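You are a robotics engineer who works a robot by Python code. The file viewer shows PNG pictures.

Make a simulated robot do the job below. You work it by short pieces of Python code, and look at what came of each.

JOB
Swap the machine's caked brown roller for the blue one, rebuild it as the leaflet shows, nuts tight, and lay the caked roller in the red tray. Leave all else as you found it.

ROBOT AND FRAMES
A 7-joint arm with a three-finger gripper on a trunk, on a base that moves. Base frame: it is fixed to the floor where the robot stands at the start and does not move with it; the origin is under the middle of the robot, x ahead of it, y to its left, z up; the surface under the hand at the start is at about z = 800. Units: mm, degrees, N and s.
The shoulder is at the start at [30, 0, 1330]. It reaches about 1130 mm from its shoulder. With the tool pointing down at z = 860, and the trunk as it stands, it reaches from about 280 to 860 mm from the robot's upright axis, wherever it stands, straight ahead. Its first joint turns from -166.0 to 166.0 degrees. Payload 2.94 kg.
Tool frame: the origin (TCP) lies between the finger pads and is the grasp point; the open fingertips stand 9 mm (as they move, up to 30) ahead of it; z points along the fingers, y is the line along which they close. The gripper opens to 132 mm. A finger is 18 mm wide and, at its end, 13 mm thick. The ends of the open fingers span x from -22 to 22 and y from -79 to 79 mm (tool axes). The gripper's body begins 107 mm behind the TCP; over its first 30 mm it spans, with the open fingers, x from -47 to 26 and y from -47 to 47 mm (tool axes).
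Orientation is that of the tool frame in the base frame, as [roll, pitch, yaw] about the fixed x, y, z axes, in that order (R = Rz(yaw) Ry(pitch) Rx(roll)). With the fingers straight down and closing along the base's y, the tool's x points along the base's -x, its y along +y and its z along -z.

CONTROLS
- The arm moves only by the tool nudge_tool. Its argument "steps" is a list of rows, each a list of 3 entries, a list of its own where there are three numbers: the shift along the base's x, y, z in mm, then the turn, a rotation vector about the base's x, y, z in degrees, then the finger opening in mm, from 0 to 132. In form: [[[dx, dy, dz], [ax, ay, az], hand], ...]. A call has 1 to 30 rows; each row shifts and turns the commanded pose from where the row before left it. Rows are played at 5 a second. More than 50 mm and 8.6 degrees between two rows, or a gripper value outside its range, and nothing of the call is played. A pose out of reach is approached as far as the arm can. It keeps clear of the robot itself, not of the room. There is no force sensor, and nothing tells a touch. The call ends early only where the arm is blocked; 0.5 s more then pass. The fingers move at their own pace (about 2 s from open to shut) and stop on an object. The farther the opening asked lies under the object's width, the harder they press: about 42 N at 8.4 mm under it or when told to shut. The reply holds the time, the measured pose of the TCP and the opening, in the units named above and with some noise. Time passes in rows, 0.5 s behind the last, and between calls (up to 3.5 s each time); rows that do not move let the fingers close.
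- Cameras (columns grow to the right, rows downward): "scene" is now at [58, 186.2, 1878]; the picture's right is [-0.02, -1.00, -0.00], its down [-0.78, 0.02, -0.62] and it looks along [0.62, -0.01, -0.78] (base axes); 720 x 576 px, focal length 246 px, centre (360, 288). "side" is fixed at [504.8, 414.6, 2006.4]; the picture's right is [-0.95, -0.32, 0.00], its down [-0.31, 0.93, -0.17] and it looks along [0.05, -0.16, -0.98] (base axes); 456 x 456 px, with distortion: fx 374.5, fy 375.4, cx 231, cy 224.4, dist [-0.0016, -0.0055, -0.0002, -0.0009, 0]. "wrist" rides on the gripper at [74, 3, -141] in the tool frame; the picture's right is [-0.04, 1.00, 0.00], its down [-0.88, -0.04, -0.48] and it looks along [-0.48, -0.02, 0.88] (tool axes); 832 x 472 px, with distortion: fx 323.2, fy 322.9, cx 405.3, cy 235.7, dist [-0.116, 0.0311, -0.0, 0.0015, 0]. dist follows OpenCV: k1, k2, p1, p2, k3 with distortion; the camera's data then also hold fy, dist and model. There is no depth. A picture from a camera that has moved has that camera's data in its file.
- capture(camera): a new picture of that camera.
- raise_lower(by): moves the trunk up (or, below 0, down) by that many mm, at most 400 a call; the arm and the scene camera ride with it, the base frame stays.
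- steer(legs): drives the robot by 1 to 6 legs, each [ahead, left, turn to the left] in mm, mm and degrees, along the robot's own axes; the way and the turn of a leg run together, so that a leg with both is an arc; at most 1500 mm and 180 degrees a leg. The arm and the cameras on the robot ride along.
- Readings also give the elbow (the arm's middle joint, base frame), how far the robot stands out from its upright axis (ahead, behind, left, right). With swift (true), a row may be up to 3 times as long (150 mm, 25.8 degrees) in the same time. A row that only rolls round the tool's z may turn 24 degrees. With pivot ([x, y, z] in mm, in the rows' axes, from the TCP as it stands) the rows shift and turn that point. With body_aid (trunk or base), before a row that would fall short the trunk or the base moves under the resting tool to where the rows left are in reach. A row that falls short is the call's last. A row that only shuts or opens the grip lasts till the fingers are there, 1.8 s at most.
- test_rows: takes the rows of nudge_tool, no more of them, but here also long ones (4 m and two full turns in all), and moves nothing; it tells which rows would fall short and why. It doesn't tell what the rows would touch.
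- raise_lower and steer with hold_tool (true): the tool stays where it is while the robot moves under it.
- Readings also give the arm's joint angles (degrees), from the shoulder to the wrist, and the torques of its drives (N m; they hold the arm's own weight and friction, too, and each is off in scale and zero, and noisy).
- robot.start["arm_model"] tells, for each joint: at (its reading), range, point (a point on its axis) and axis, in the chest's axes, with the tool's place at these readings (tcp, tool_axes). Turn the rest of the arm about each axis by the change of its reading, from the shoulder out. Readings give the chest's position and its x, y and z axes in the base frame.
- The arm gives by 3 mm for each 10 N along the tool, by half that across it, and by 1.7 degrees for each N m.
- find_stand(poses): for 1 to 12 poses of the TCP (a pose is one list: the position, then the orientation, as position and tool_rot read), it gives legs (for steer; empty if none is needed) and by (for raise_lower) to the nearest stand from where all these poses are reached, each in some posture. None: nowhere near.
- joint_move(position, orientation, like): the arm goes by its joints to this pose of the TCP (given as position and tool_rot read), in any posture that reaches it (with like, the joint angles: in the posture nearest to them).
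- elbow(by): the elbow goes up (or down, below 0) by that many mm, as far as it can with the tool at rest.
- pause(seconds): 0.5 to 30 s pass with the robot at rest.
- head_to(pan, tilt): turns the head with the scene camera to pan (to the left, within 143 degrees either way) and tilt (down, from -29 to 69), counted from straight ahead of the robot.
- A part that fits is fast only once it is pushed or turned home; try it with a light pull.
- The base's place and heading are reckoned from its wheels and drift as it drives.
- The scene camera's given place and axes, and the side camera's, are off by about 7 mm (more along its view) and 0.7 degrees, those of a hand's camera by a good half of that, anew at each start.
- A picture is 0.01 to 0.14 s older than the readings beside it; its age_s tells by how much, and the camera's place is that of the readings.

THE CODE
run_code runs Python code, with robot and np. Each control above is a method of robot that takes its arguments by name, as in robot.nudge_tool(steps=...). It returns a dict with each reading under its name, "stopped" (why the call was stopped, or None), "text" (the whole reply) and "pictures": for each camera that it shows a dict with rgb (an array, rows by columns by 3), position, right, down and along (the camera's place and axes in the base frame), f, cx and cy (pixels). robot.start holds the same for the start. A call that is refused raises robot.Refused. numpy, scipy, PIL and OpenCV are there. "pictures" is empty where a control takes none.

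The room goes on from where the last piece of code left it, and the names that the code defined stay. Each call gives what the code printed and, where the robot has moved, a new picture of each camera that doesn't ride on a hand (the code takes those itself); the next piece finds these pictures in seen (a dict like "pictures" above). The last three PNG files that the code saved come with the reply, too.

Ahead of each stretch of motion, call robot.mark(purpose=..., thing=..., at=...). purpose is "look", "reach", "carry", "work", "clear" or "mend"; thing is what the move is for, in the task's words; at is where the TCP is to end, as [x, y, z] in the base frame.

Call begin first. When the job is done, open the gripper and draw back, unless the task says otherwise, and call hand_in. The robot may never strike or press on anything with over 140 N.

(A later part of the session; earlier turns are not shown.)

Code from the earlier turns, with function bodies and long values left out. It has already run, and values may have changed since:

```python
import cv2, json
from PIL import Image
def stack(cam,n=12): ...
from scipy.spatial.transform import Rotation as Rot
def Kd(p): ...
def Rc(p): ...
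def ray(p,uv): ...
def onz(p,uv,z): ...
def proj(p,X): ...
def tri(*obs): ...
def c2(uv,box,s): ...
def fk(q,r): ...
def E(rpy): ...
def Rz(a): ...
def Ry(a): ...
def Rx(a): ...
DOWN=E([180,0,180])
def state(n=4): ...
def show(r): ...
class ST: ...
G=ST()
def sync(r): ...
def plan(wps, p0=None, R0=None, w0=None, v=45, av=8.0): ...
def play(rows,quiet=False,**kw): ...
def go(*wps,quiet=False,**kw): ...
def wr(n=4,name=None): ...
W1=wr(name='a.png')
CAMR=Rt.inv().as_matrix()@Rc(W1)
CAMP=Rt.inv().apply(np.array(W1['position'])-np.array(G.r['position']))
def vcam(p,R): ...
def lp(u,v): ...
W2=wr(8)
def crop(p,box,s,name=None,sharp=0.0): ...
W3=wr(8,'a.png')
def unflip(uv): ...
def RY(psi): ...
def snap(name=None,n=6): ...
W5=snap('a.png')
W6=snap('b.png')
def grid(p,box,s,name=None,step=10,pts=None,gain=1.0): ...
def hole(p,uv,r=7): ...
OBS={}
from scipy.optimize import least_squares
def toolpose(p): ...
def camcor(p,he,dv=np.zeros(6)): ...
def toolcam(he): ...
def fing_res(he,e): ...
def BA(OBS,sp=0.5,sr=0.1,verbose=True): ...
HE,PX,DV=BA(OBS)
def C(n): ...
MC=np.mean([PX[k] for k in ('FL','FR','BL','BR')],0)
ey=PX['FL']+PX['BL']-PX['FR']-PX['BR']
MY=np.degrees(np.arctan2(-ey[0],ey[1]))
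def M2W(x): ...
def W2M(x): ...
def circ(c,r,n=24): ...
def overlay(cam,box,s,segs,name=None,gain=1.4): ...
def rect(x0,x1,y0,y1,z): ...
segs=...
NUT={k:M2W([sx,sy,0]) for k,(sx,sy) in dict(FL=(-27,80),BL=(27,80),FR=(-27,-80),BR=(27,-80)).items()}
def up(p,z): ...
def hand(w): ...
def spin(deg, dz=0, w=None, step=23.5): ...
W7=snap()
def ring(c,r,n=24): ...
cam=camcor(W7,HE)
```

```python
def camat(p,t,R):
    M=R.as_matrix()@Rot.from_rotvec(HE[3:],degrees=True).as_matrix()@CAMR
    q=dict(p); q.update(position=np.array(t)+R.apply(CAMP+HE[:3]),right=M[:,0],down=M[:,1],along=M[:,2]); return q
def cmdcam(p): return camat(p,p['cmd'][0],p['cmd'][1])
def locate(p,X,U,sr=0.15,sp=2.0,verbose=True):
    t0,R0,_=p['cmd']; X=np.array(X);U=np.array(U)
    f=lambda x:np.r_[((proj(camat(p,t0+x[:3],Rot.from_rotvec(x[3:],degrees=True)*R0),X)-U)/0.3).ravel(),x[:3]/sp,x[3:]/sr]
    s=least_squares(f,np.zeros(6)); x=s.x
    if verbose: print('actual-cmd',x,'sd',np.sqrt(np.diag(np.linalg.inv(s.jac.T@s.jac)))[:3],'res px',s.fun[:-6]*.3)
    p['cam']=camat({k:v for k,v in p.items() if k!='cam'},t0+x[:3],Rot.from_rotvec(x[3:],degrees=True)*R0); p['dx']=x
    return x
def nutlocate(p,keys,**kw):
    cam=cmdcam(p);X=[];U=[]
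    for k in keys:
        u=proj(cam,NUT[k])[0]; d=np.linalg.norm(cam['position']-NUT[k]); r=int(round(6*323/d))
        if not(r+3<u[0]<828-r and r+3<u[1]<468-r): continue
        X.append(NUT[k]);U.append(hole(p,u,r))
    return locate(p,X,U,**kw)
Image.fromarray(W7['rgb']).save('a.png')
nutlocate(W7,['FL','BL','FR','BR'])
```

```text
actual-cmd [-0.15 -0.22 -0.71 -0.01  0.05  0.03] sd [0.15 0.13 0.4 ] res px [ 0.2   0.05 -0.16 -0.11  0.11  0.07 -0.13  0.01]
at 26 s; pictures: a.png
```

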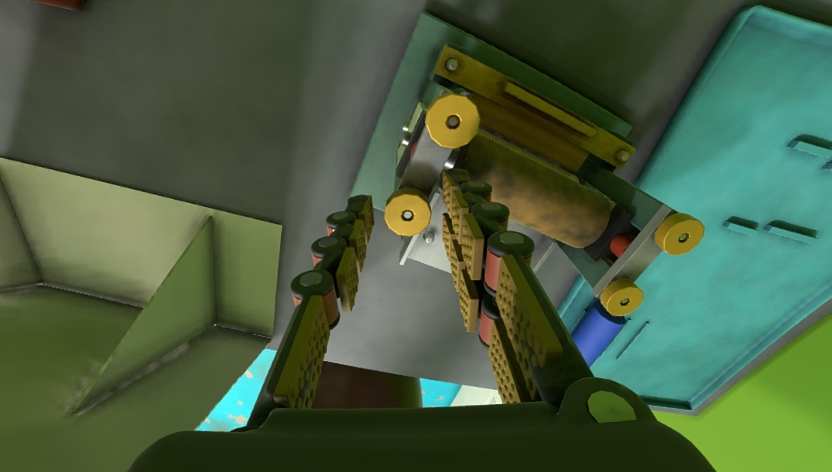

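```python
robot.mark(purpose='work',thing='front left nut',at=G.p.tolist())
play(hand(14)+spin(8,0,14,4))
W8=snap(); nutlocate(W8,['FL','BL','FR','BR'])
a=grid(W7,(360,170,460,260),8); b=grid(W8,(360,170,460,260),8); Image.fromarray(np.hstack([a,b])).save('a.png')
```

```text
t 27.5 pos [790.3, 291.0, 986.1] rot [-179.6, 0.4, 29.1] w 24.5 stop None
  q [-5.9, 17.7, 27.6, 69.5, 0.3, 65.5, 156.7] tau [0.02, -30.49, -21.36, -14.02, -0.1, 0.12, -0.05] elbow [393.3, 249.4, 1395.8] base [108.1, 220.3, -0.3] chest [114.9, 222.7, 1052.7]
  err [ 1.84  0.25 -0.31] [0.16 0.54 0.1 ]
actual-cmd [-0.13 -0.5  -1.74  0.04  0.11 -0.04] sd [0.14 0.14 0.41] res px [ 0.55  0.36 -0.3  -0.45 -0.12  0.22 -0.14 -0.05]
at 27 s; pictures: scene, side, a.png
```

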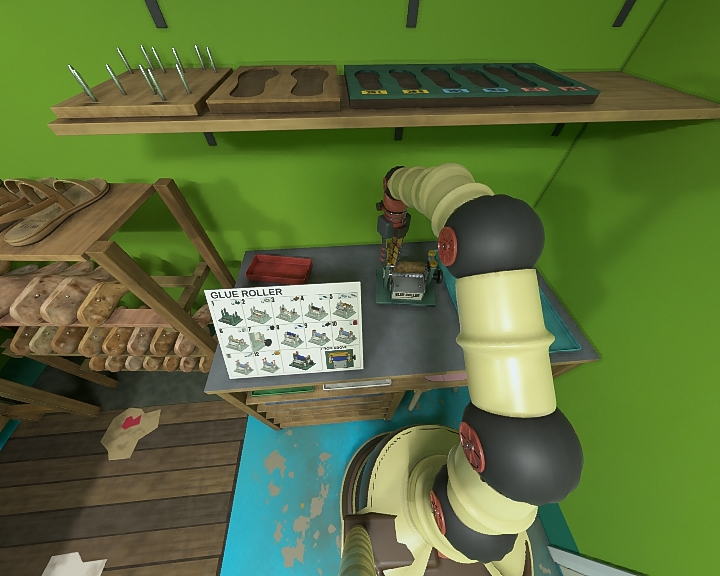

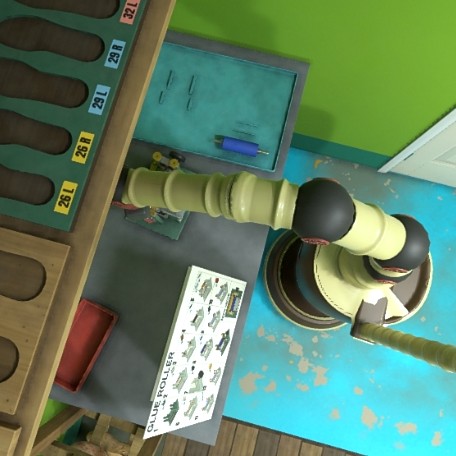

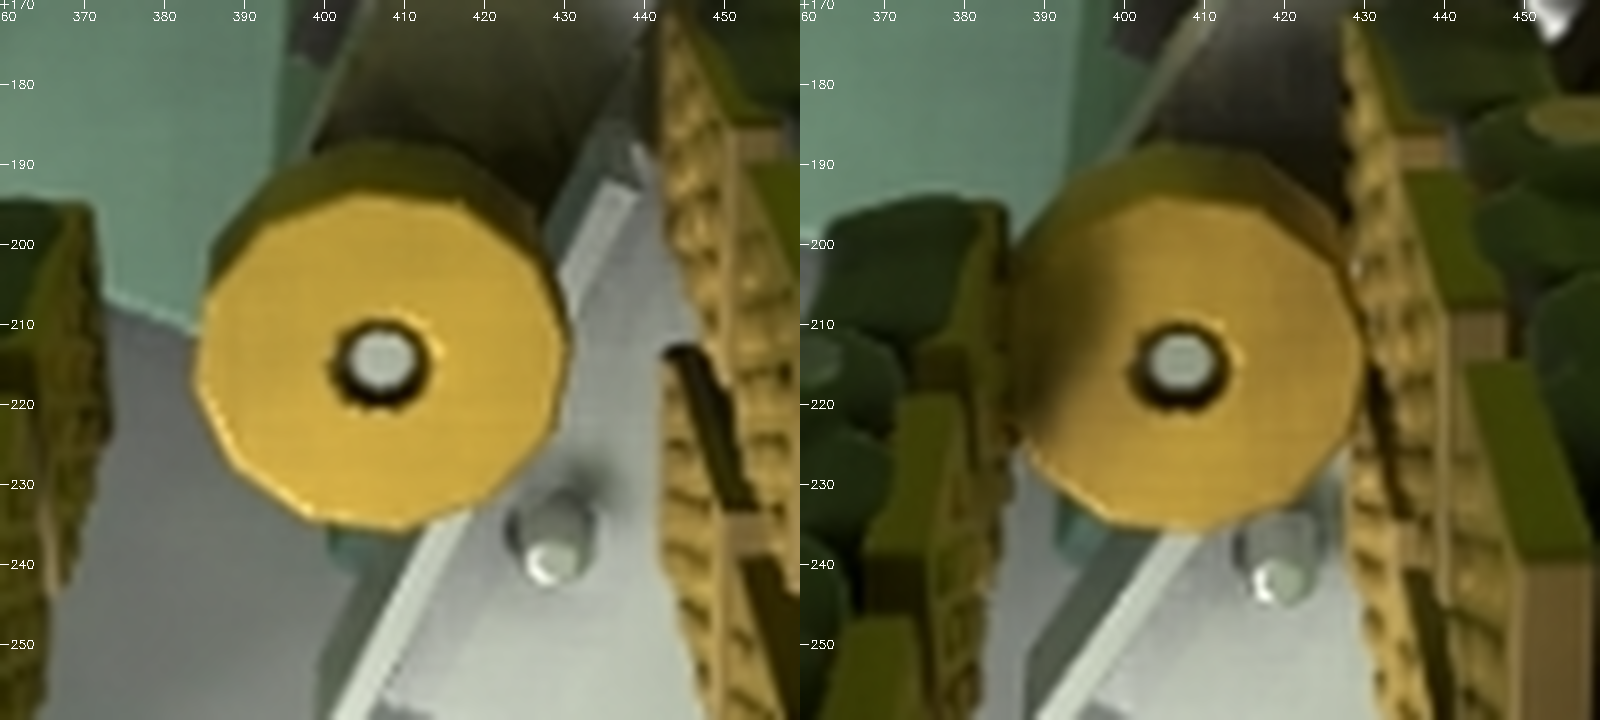

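```python
play(spin(322,1.5))
W9=snap('b.png'); nutlocate(W9,['BL','FR','BR'])
a=grid(W8,(360,170,460,260),8); b=grid(W9,(360,170,460,260),8); Image.fromarray(np.hstack([a,b])).save('a.png')
print(hole(W8,(407,215),10),hole(W9,(407,215),10))
```

```text
t 30.6 pos [790.5, 290.0, 986.2] rot [-179.9, 0.5, -8.9] w 23.8 stop None
  q [-5.9, 18.2, 26.2, 70.6, 0.3, 65.2, -165.4] tau [0.43, -30.97, -21.12, -13.78, -0.13, -0.13, 0.06] elbow [396.4, 246.4, 1396.5] base [108.1, 220.3, -0.3] chest [114.7, 222.8, 1052.7]
  err [ 2.04 -0.75 -1.71] [0.18 0.48 0.1 ]
actual-cmd [ 0.   -0.06 -1.98  0.03  0.05  0.05] sd [0.15 0.14 0.44] res px [ 0.02  0.    0.11  0.04 -0.11 -0.05]
[406.52 215.64] [407.17 215.79]
at 31 s; pictures: scene, side, b.png, a.png
```

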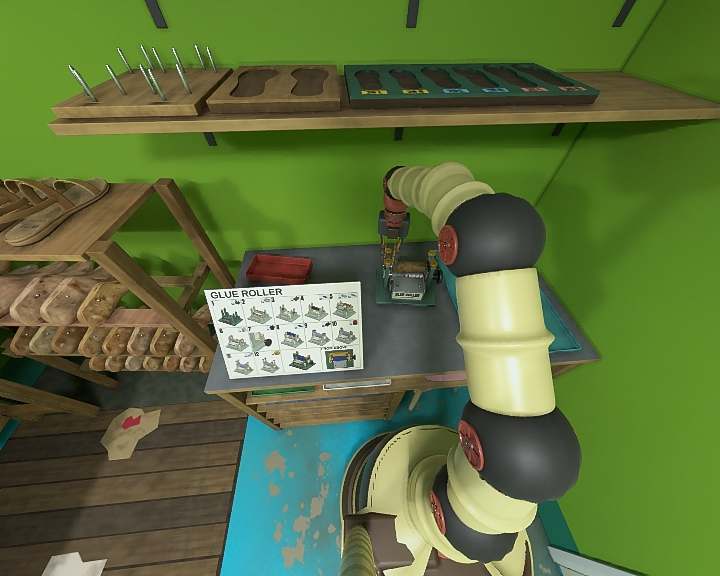

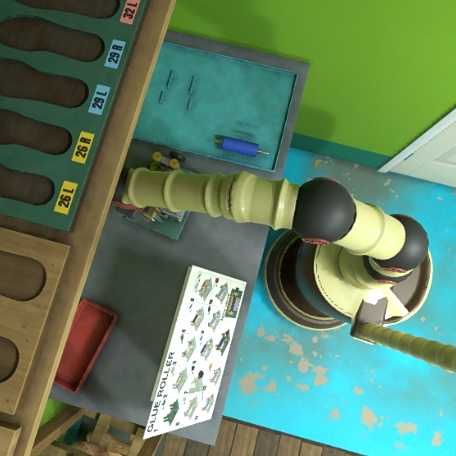

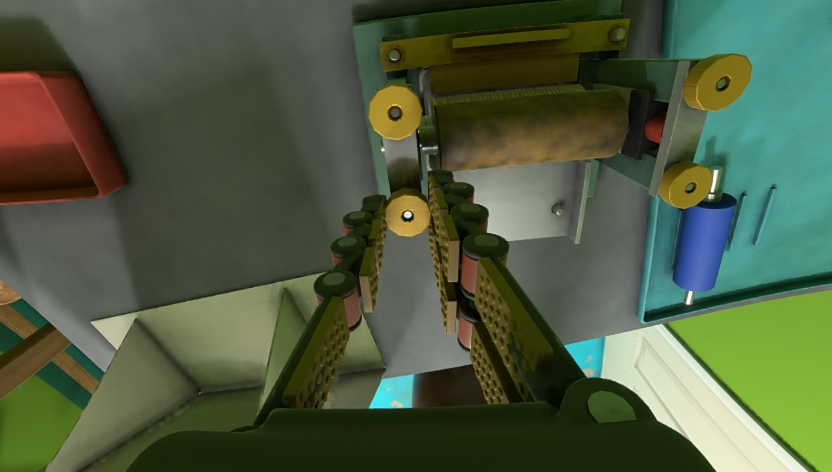

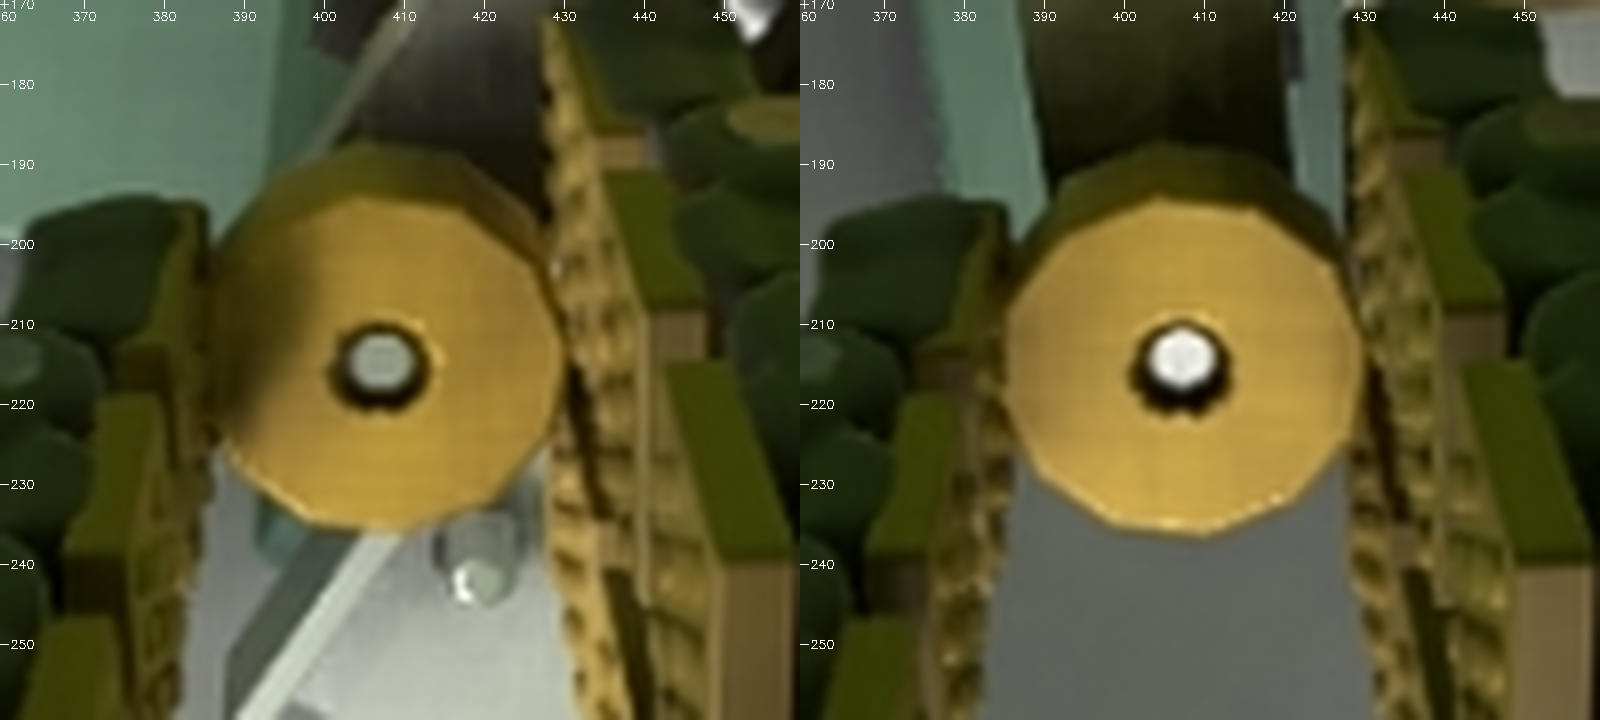

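```python
def stud(p,uv,r=5):
    im=p['rgb'].astype(float)[...,2]; u,v=uv
    for it in range(4):
        x0,y0=int(round(u))-r,int(round(v))-r
        c=im[y0:y0+2*r+1,x0:x0+2*r+1]; yy,xx=np.mgrid[y0:y0+2*r+1,x0:x0+2*r+1]; d=np.hypot(xx-u,yy-v)
        m=c[d<2].mean(); wgt=np.clip((c-0.35*m)/(0.4*m),0,1)*(d<=r-.2)
        u,v=(wgt*xx).sum()/wgt.sum(),(wgt*yy).sum()/wgt.sum()
    return np.array([u,v])
print([stud(p,(407,214)) for p in (W7,W8,W9)])
play(hand(34)+spin(-333,0,34),quiet=True)
play(hand(14)+spin(336,2.5,14))
W10=snap(); nutlocate(W10,['BL','FR','BR']); print(G.p,stud(W10,(407,213)))
a=grid(W9,(360,170,460,260),8); b=grid(W10,(360,170,460,260),8); Image.fromarray(np.hstack([a,b])).save('a.png')
```

```text
[array([407.26, 214.49]), array([407.19, 214.72]), array([407.31, 214.23])]
t 39.2 pos [789.7, 291.2, 987.8] rot [-180.0, 0.5, -5.7] w 24.3 stop None
  q [-6.0, 18.6, 24.2, 71.8, 0.2, 65.4, -168.5] tau [2.22, -33.83, -24.2, -15.34, -0.55, 0.45, 0.09] elbow [393.8, 246.8, 1397.5] base [108.1, 220.3, -0.3] chest [117.1, 223.4, 1048.1]
  err [ 1.24  0.45 -2.61] [0.05 0.5  0.3 ]
actual-cmd [ 0.03  0.75 -2.64  0.07  0.04  0.22] sd [0.16 0.15 0.45] res px [ 0.05  0.13  0.04  0.12 -0.1  -0.25]
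[788.46 290.75 990.41] [408.6 212.7]
at 39 s; pictures: scene, side, a.png
```

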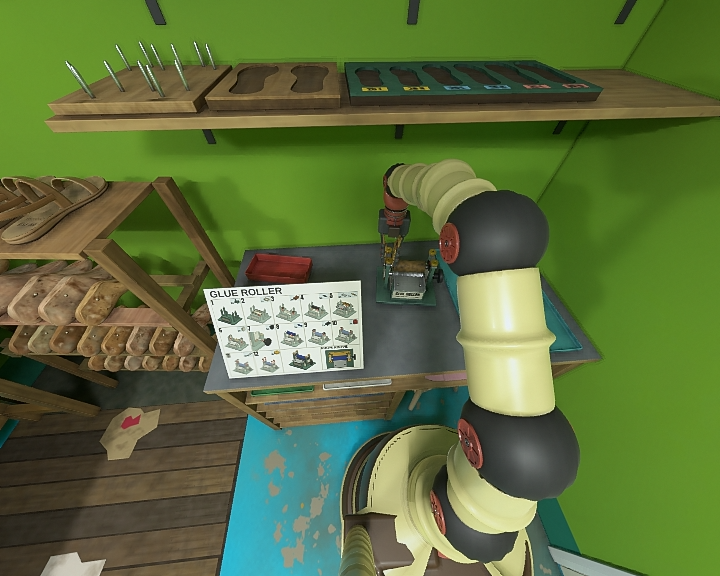

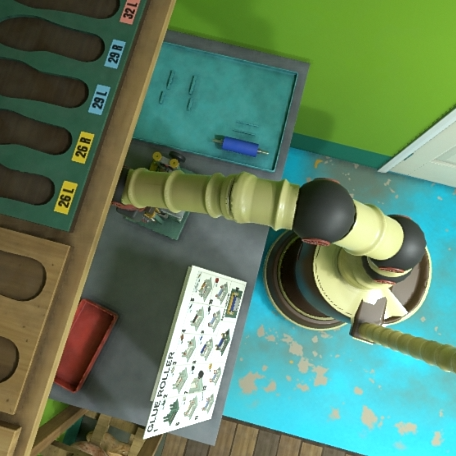

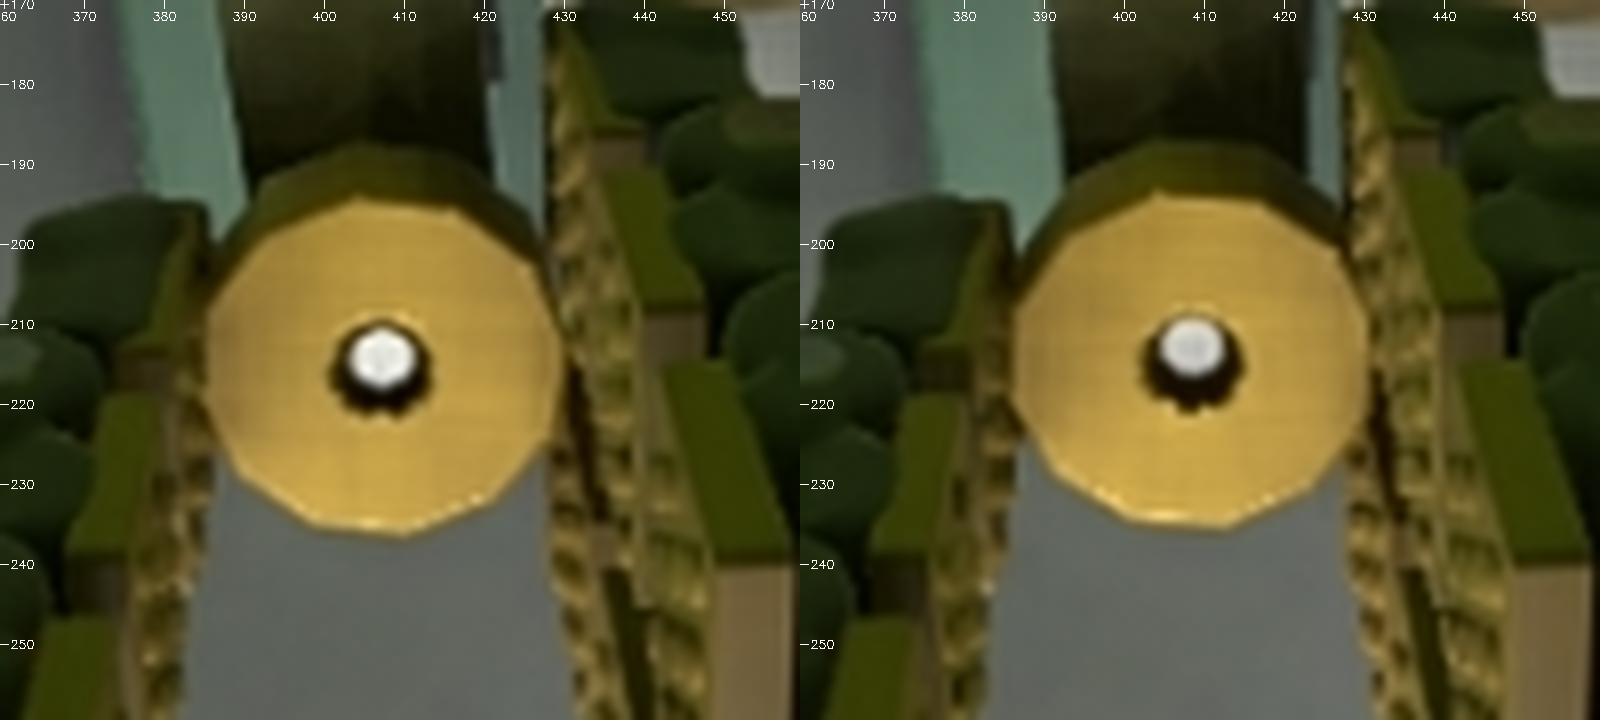

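```python
def nutheight(p,k):
    u=hole(p,(407.5,215),10); o,v=ray(p['cam'],u); c=NUT[k]
    t=((c[:2]-o[:2])@v[:2])/(v[:2]@v[:2]); X=o+t*v
    return X[2]-c[2],u
for p in (W7,W8,W9,W10): print(nutheight(p,'FL'))
H=[]
def unstroke(k,others,h,pitch=0.8,bias=2.5):
    zg=NUT[k][2]+h+20.3
    play(hand(34)+spin(-336,zg-G.p[2],34,24)+hand(14)+spin(336,pitch*336/360+bias,14,24),quiet=True)
    p=snap(n=3); x=nutlocate(p,others,verbose=False); hh,u=nutheight(p,k)
    print('h',round(hh,2),'dx',x,'uv',u,'tau',G.r['joint torques'],'w',G.r['gripper_width'],'q7',G.r['joint angles'][6],'chest',G.r['chest position'])
    H.append(p); return hh,x
h=nutheight(W10,'FL')[0]
for i in range(2):
    h1,x=unstroke('FL',['BL','FR','BR'],h)
    if h1-h>1.8 or x[2]>-1.2: print('free?'); break
    h=h1
Image.fromarray(np.hstack([grid(p,(360,170,460,260),8) for p in H[-2:]])).save('a.png')
```

```text
(np.float64(-0.06881524089806135), array([406.9 , 215.29]))
(np.float64(-0.36900650218240116), array([406.52, 215.64]))
(np.float64(0.31853199279328237), array([407.17, 215.79]))
(np.float64(1.1248445295923375), array([408.59, 214.83]))
h 1.69 dx [ 0.4   0.32 -3.69  0.09 -0.02  0.18] uv [407.89 216.3 ] tau [0.1, -33.17, -22.18, -13.07, 0.12, 1.11, -0.01] w 24.0 q7 -168.6 chest [116.8, 222.7, 1046.9]
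h 2.74 dx [-0.03  0.62 -4.68  0.1  -0.01  0.14] uv [408.53 216.69] tau [1.99, -34.39, -23.11, -14.49, -0.56, 1.0, 0.03] w 24.0 q7 -168.6 chest [116.7, 223.2, 1046.9]
at 55 s; pictures: scene, side, a.png
```

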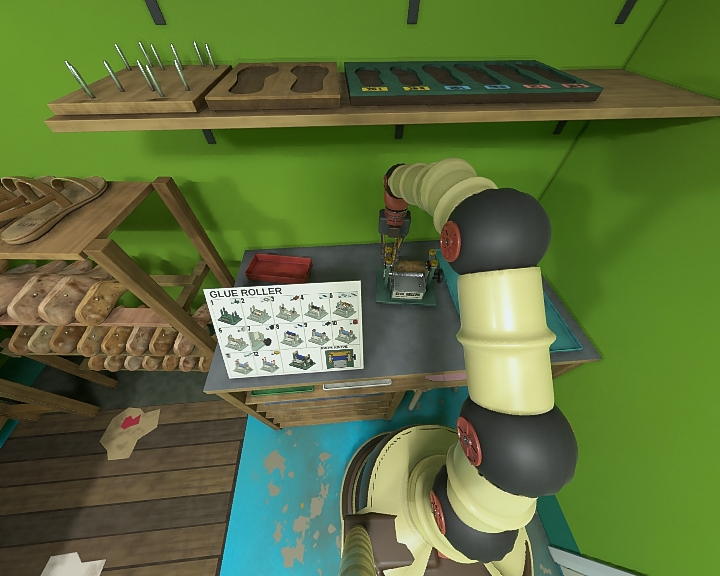

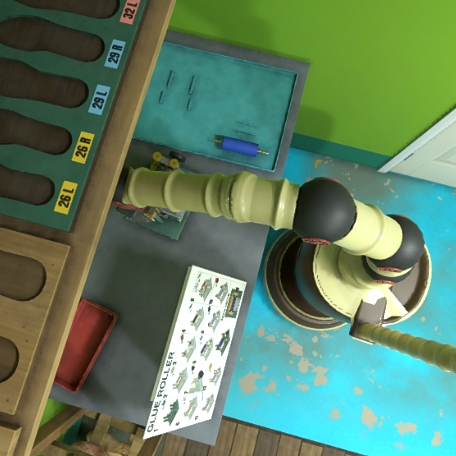

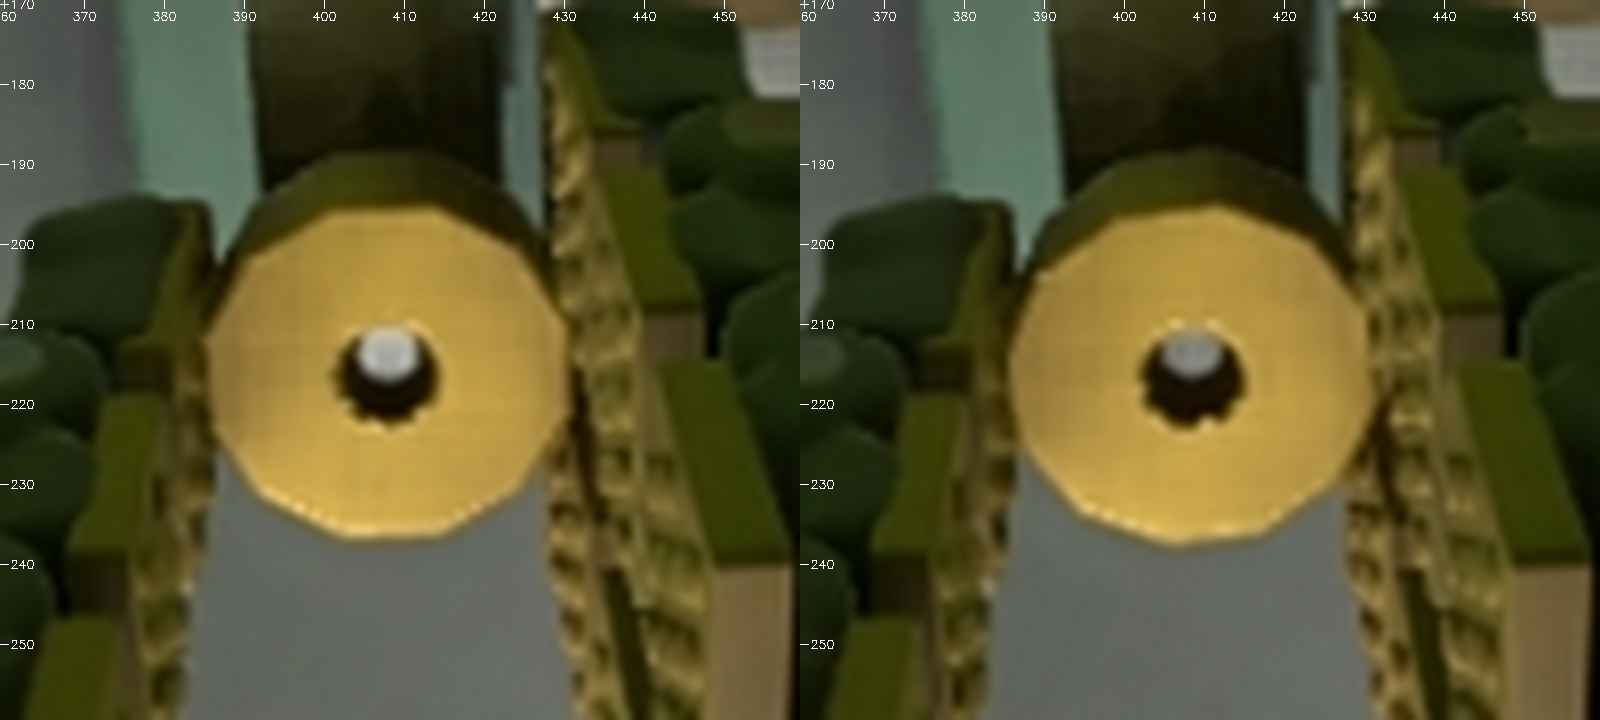

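```python
nst=4; h=2.9
for i in range(5):
    h1,x=unstroke('FL',['BL','FR','BR'],h+1.0); nst+=1
    if h1-h>1.9: print('free?'); break
    h=0.5*(h+0.747)+0.5*h1
print(nst)
Image.fromarray(np.hstack([grid(p,(360,170,460,260),8) for p in H[-2:]])).save('a.png')
```

```text
h 6.74 dx [-0.17  0.12 -3.06  0.07  0.03  0.17] uv [408.37 216.67] tau [0.77, -29.83, -20.94, -13.47, -0.17, 0.36, 0.12] w 24.0 q7 -168.5 chest [115.6, 222.6, 1048.4]
free?
5
at 63 s; pictures: scene, side, a.png
```

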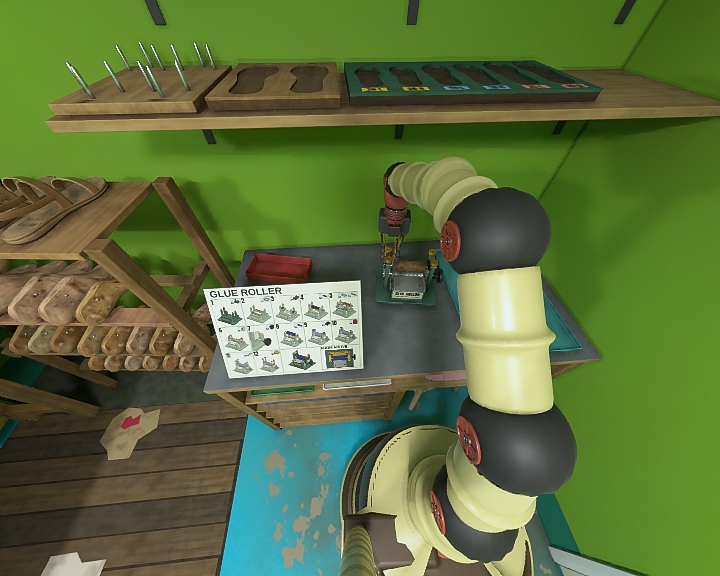

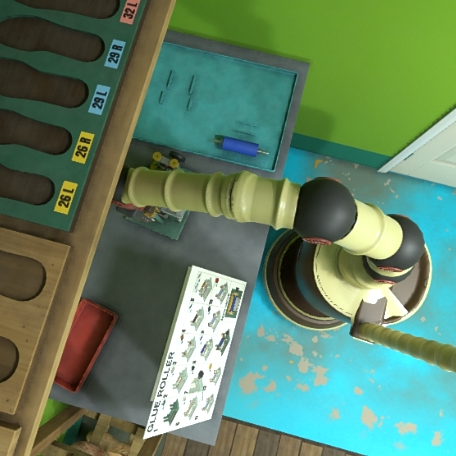

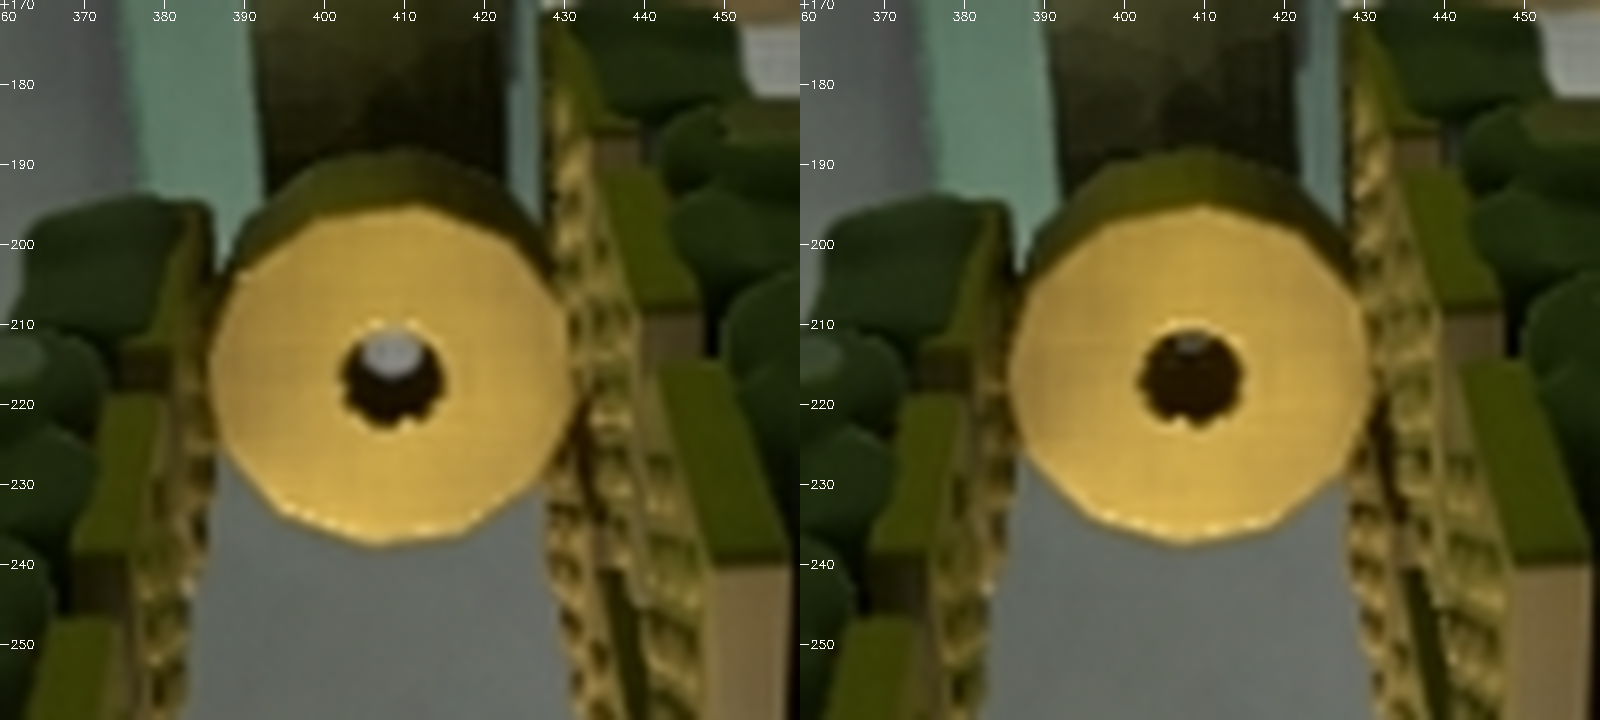

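```python
WF=H[-1]
tiles=[grid(W1,(675,158,705,188),12,step=5),grid(W3,(538,106,568,136),12,step=5),grid(W6,(277,197,307,227),12,step=5,gain=1.4),grid(W7,(266,209,296,239),12,step=5,gain=1.4)]
t2=[grid(W3,(485,162,515,192),12,step=5),grid(W3,(310,165,340,195),12,step=5),grid(W5,(400,45,430,75),12,step=5),grid(W2,(90,182,120,212),12,step=5,gain=1.4)]
Image.fromarray(np.vstack([np.hstack(tiles),np.hstack(t2)])).save('a.png')
# plane sweep on the table's mottling
def sweep(A,B,box,zs,step=2):
    xs,ys=np.meshgrid(np.arange(box[0],box[1],step),np.arange(box[2],box[3],step)); out=[]
    for z in zs:
        X=np.c_[xs.ravel(),ys.ravel(),np.full(xs.size,z)]; im=[]
        for p in (A,B):
            U=proj(p,X).reshape(xs.shape+(2,)).astype(np.float32)
            g=cv2.remap(np.log(p['rgb'].astype(np.float32).mean(2)+5),U[...,0],U[...,1],cv2.INTER_LINEAR)
            g=cv2.GaussianBlur(g,(0,0),1)-cv2.GaussianBlur(g,(0,0),5); im.append(np.clip(g,-.01,.01))
        out.append(np.corrcoef(im[0].ravel(),im[1].ravel())[0,1])
    return np.array(out)
zs=np.arange(790,816,2.)
print(zs)
for a,b in (('W1','W3'),('W1','W5'),('W3','W5')): print(a,b,sweep(C(a),C(b),(520,660,110,330),zs))
```

```text
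[790. 792. 794. 796. 798. 800. 802. 804. 806. 808. 810. 812. 814.]
W1 W3 [0.72 0.77 0.8  0.82 0.81 0.77 0.72 0.65 0.58 0.5  0.43 0.37 0.31]
W1 W5 [0.39 0.5  0.61 0.67 0.68 0.62 0.53 0.41 0.3  0.19 0.11 0.05 0.01]
W3 W5 [0.59 0.63 0.66 0.67 0.67 0.65 0.63 0.59 0.54 0.49 0.44 0.38 0.32]
at 63 s; pictures: a.png
```

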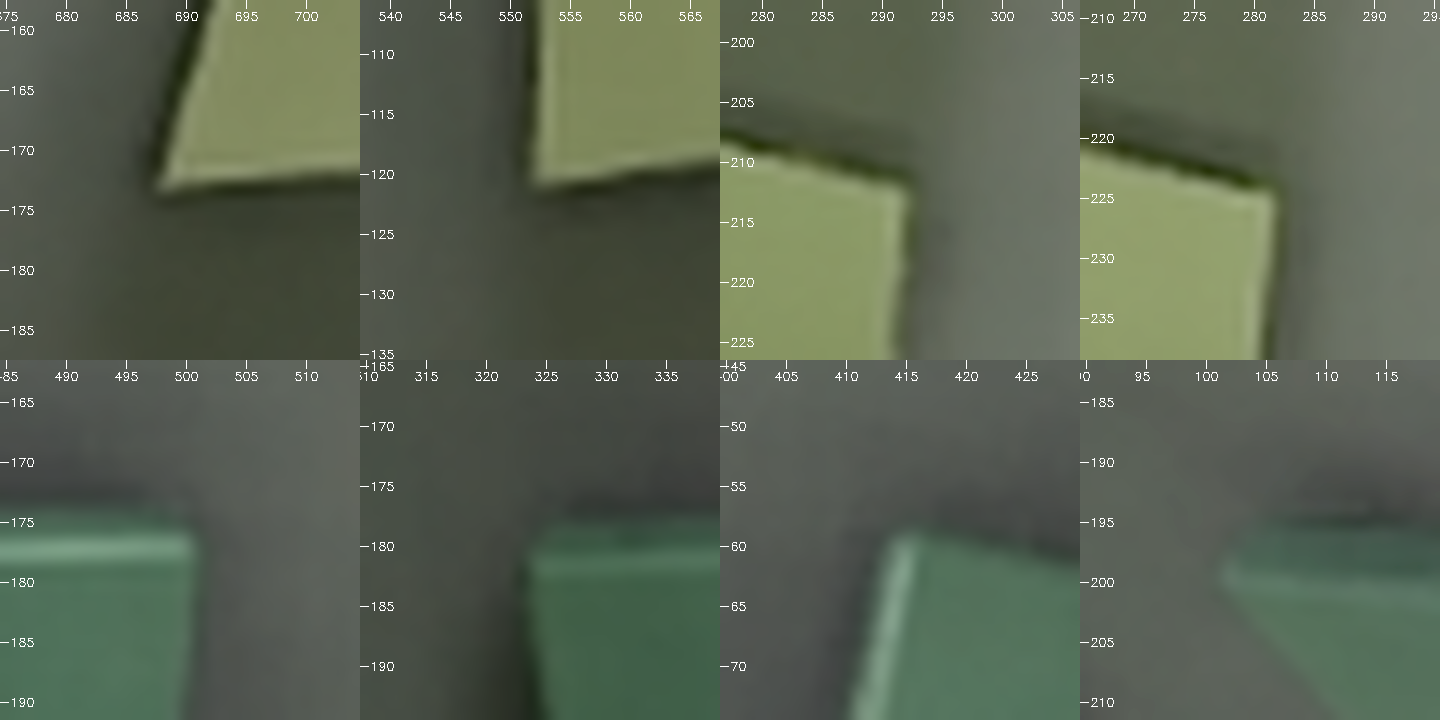

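```python
from scipy.interpolate import PchipInterpolator
TZ=797.0
G.p=G.p+[0,0,WF['dx'][2]]
G.psi=-159+330-333+336
def flow(pts,dpsi=0,w=None,vmax=45,v0=12,v1=6,acc=12,rot=(0.0,1.0),wat=0.0,rmax=20):
    """rows along a smooth curve through pts; yaw turns by dpsi between the given fractions of the time"""
    P=np.array([G.p]+[np.array(p,float) for p in pts]); s=np.r_[0,np.cumsum(np.linalg.norm(np.diff(P,axis=0),axis=1))]
    f=PchipInterpolator(s,P); u=np.linspace(0,s[-1],600); Q=f(u); a=np.r_[0,np.cumsum(np.linalg.norm(np.diff(Q,axis=0),axis=1))]
    v=np.minimum(vmax,np.minimum(np.sqrt(v0**2*.5+2*acc*a),np.sqrt(v1**2*.5+2*acc*.6*(a[-1]-a))))
    t=np.r_[0,np.cumsum(np.diff(a)/(.5*(v[1:]+v[:-1])))]
    n=int(np.ceil(max(t[-1],abs(dpsi)/rmax/(rot[1]-rot[0]))))
    X=f(np.interp(np.linspace(0,t[-1],n+1),t,u)); fr=np.clip((np.linspace(0,1,n+1)-rot[0])/(rot[1]-rot[0]),0,1)*dpsi
    w=G.w if w is None else w
    return [[(X[i+1]-X[i]).tolist(),[0,0,float(fr[i+1]-fr[i])],float(w if i>=wat*n else G.w)] for i in range(n)]
def slot(x,y,z): p=M2W([x,y,0]); p[2]=z; return p
SL={'FL':(-165,60),'BL':(-165,5),'FR':(-165,-50),'BR':(-165,-105)}
def meas(p): return (toolpose(p)[0]+np.array(p['r']['position']))/2-p['cmd'][0]
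def psi(): return (G.R*DOWN.inv()).as_euler('xyz',degrees=True)[2]
print(psi(),G.p)
tgt=slot(*SL['FL'],TZ+31+6)
robot.mark(purpose='carry',thing='front left nut',at=up(tgt,-6).tolist())
rows=flow([up(G.p,12),up(G.p,20),slot(-90,72,1005),slot(-150,62,940),up(tgt,40),tgt],dpsi=-168,rot=(0.2,0.85),v0=6)
print(len(rows),robot.test_rows(steps=rows)['text'])
play(rows)
Wa=snap('a.png'); print(meas(Wa),hole(Wa,(408,216),10))
```

```text
174.00000000000003 [788.46 290.75 990.79]
13 every row is in reach
Traceback (most recent call last):
  File "code28", line 25, in <module>
    play(rows)
    ~~~~^^^^^^
  File "code7", line 22, in play
    r=robot.nudge_tool(steps=ch,**kw)
Refused: row 4 steps farther than a row can; nothing moved
at 63 s; pictures: scene, side
```

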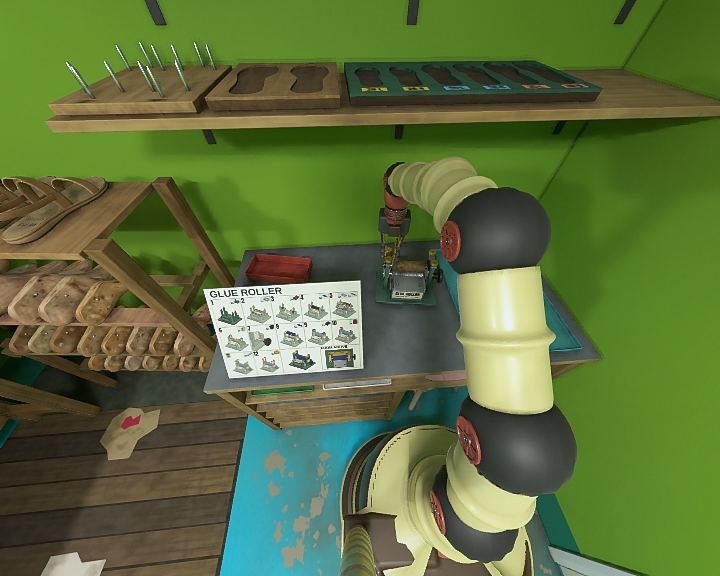

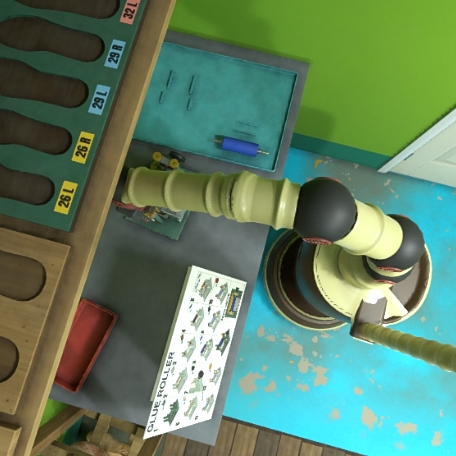

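```python
flow.__defaults__=(0,None,45,12,6,12,(0.0,1.0),0.0,8.5)
rows=flow([up(G.p,12),up(G.p,20),slot(-90,72,1005),slot(-150,62,940),up(tgt,40),tgt],dpsi=-168,rot=(0.08,1.0),v0=6)
print(len(rows),robot.test_rows(steps=rows)['text'])
play(rows)
Wa=snap('a.png'); print(meas(Wa),hole(Wa,(408,216),10))
```

```text
22 every row is in reach
t 68.1 pos [649.0, 282.1, 835.6] rot [-179.8, 0.0, -174.0] w 24.0 stop None
  q [-6.8, 7.1, 36.6, 96.7, -0.2, 39.4, 0.9] tau [0.36, -23.75, -17.82, -11.07, -0.06, 0.12, 0.0] elbow [350.9, 249.2, 1400.1] base [108.1, 220.3, -0.3] chest [114.8, 223.5, 1041.5]
  err [-0.25 -0.66  1.6 ] [-0.2  -0.02 -0.  ]
[-1.11 -0.45  0.74] [409.08 215.35]
at 68 s; pictures: scene, side, a.png
```

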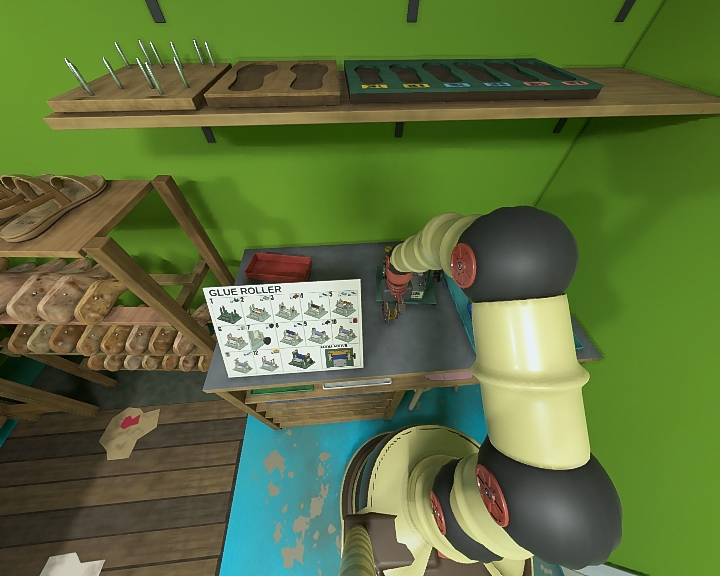

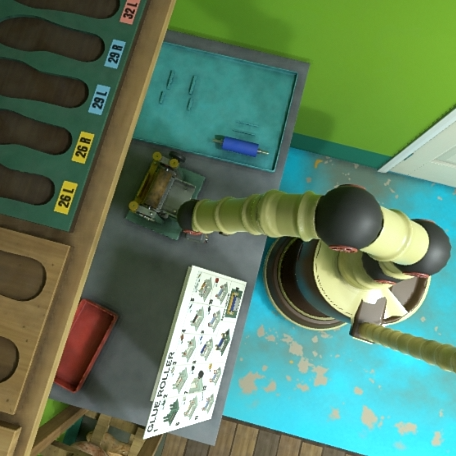

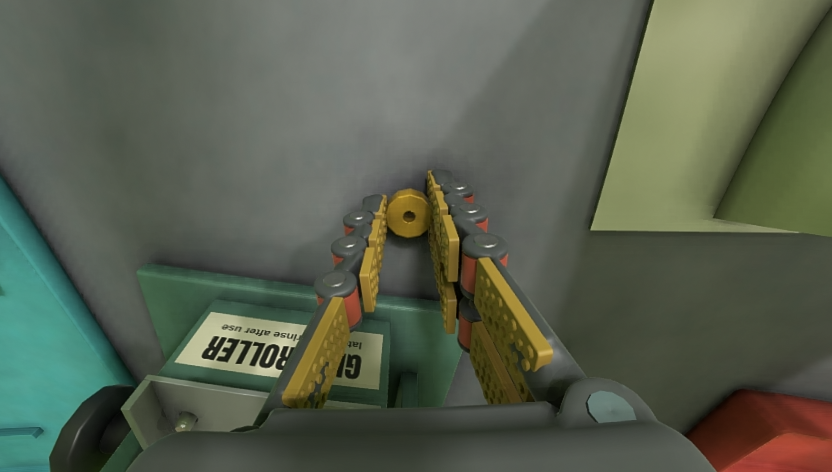

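```python
ca=camat(Wa,Wa['cmd'][0]+meas(Wa),Wa['cmd'][1])
for a in ('W1','W3','W5'): print(a,sweep(C(a),ca,(560,625,170,330),zs))
Image.fromarray(np.hstack([grid(p,(360,170,460,260),8,gain=1.3) for p in (WF,Wa)])).save('a.png')
```

```text
W1 [0.52 0.58 0.62 0.63 0.62 0.58 0.52 0.45 0.38 0.32 0.27 0.23 0.19]
W3 [0.54 0.55 0.54 0.54 0.54 0.54 0.52 0.52 0.52 0.51 0.49 0.48 0.47]
W5 [0.81 0.84 0.87 0.89 0.89 0.88 0.86 0.82 0.77 0.72 0.68 0.63 0.6 ]
at 68 s; pictures: a.png
```

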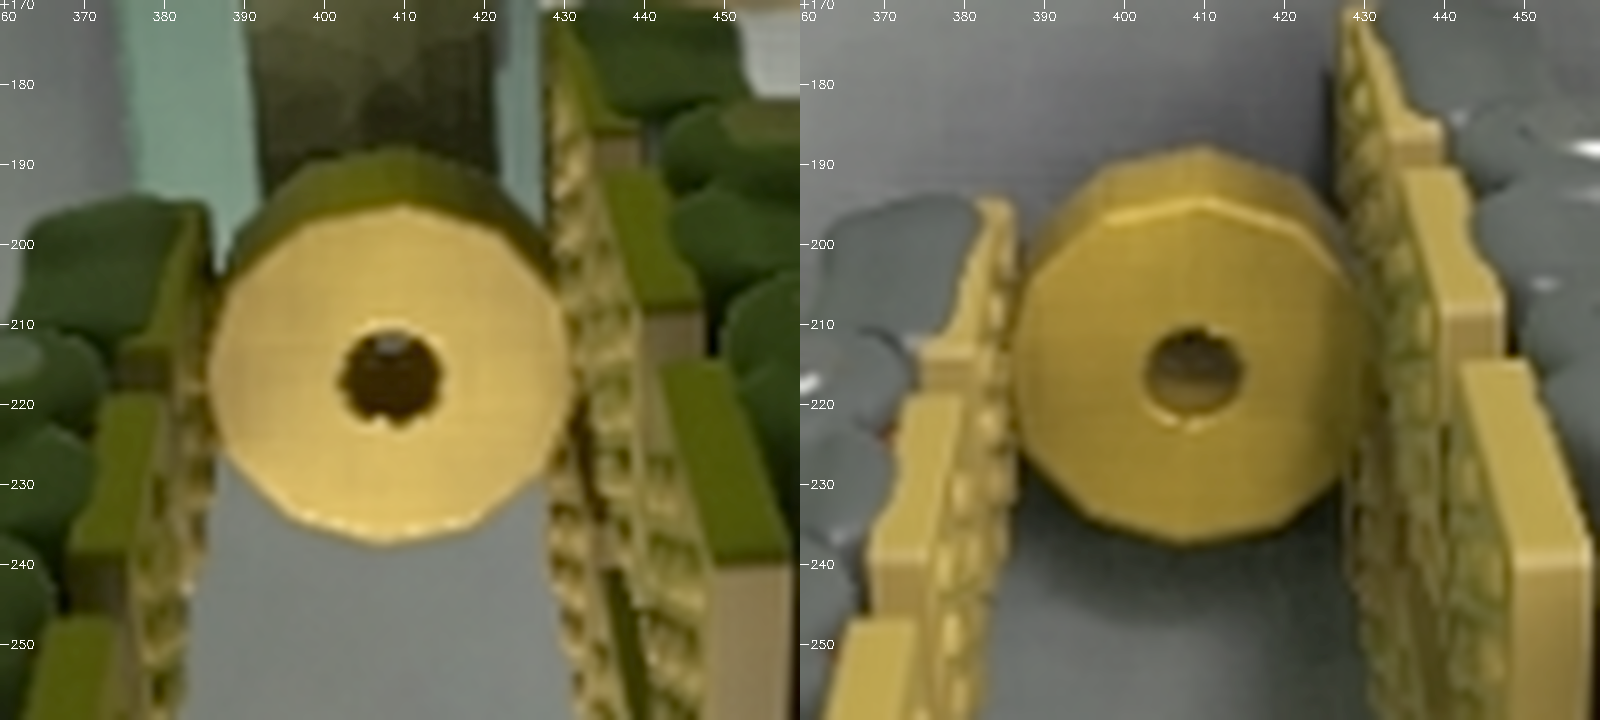

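```python
def dz(d,n=2,w=None): return [[[0,0,d/n],[0,0,0],float(G.w if w is None else w)] for i in range(n)]
play(dz(-7,2)+dz(0,1)+hand(34))
Wb=snap(); PUT={'FL':Wb}; print(meas(Wb))
def armdir(p): return np.degrees(np.arctan2(p[1]-222.5,p[0]-139.5))
def to_nut(k,q7=168,hz=35):
    d=(armdir(NUT[k])-q7)-psi(); m=W2M(G.p); n=W2M(NUT[k])
    mid=lambda x,z: slot(x,m[1]+(n[1]-m[1])*min(1,(x-m[0])/(n[0]-m[0])*1.3),z)
    rows=flow([up(G.p,30),mid(-145,945),mid(-85,1006),up(NUT[k],hz+6)+Rz(MY).apply([-14,0,0]),up(NUT[k],hz)],dpsi=d,rot=(0.08,1.0),w=34)
    return play(rows)
robot.mark(purpose='reach',thing='back left nut',at=up(NUT['BL'],20).tolist())
to_nut('BL')
Wc=snap('b.png'); nutlocate(Wc,['BL','FR','BR'])
Image.fromarray(np.hstack([grid(p,(360,170,460,260),8,gain=1.3) for p in (Wa,Wb)])).save('a.png')
```

```text
t 69.4 pos [649.6, 283.0, 829.6] rot [-179.8, 0.1, -173.9] w 33.9 stop None
  q [-7.0, 7.5, 36.9, 96.6, -0.4, 38.7, 1.0] tau [-0.38, -22.36, -16.75, -9.95, 0.16, -0.07, 0.1] elbow [354.1, 249.5, 1397.8] base [108.1, 220.2, -0.3] chest [114.5, 223.2, 1041.5]
  err [0.35 0.24 2.6 ] [-0.19 -0.12  0.1 ]
[-0.56 -0.04  2.77]
t 74.4 pos [845.2, 286.4, 1003.1] rot [-179.9, 0.2, 17.3] w 33.9 stop None
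  q [-5.2, 28.2, 17.3, 62.8, 0.2, 71.5, 167.7] tau [-0.18, -33.99, -21.29, -13.25, -0.04, -0.08, 0.01] elbow [432.2, 249.6, 1366.2] base [108.1, 220.3, -0.3] chest [115.6, 222.5, 1041.8]
  err [2.94 0.31 1.69] [0.04 0.22 0.13]
actual-cmd [-0.16  0.15  0.05  0.05  0.01  0.14] sd [0.28 0.2  0.53] res px [-0.05  0.1   0.08  0.   -0.02 -0.12]
at 74 s; pictures: scene, side, b.png, a.png
```

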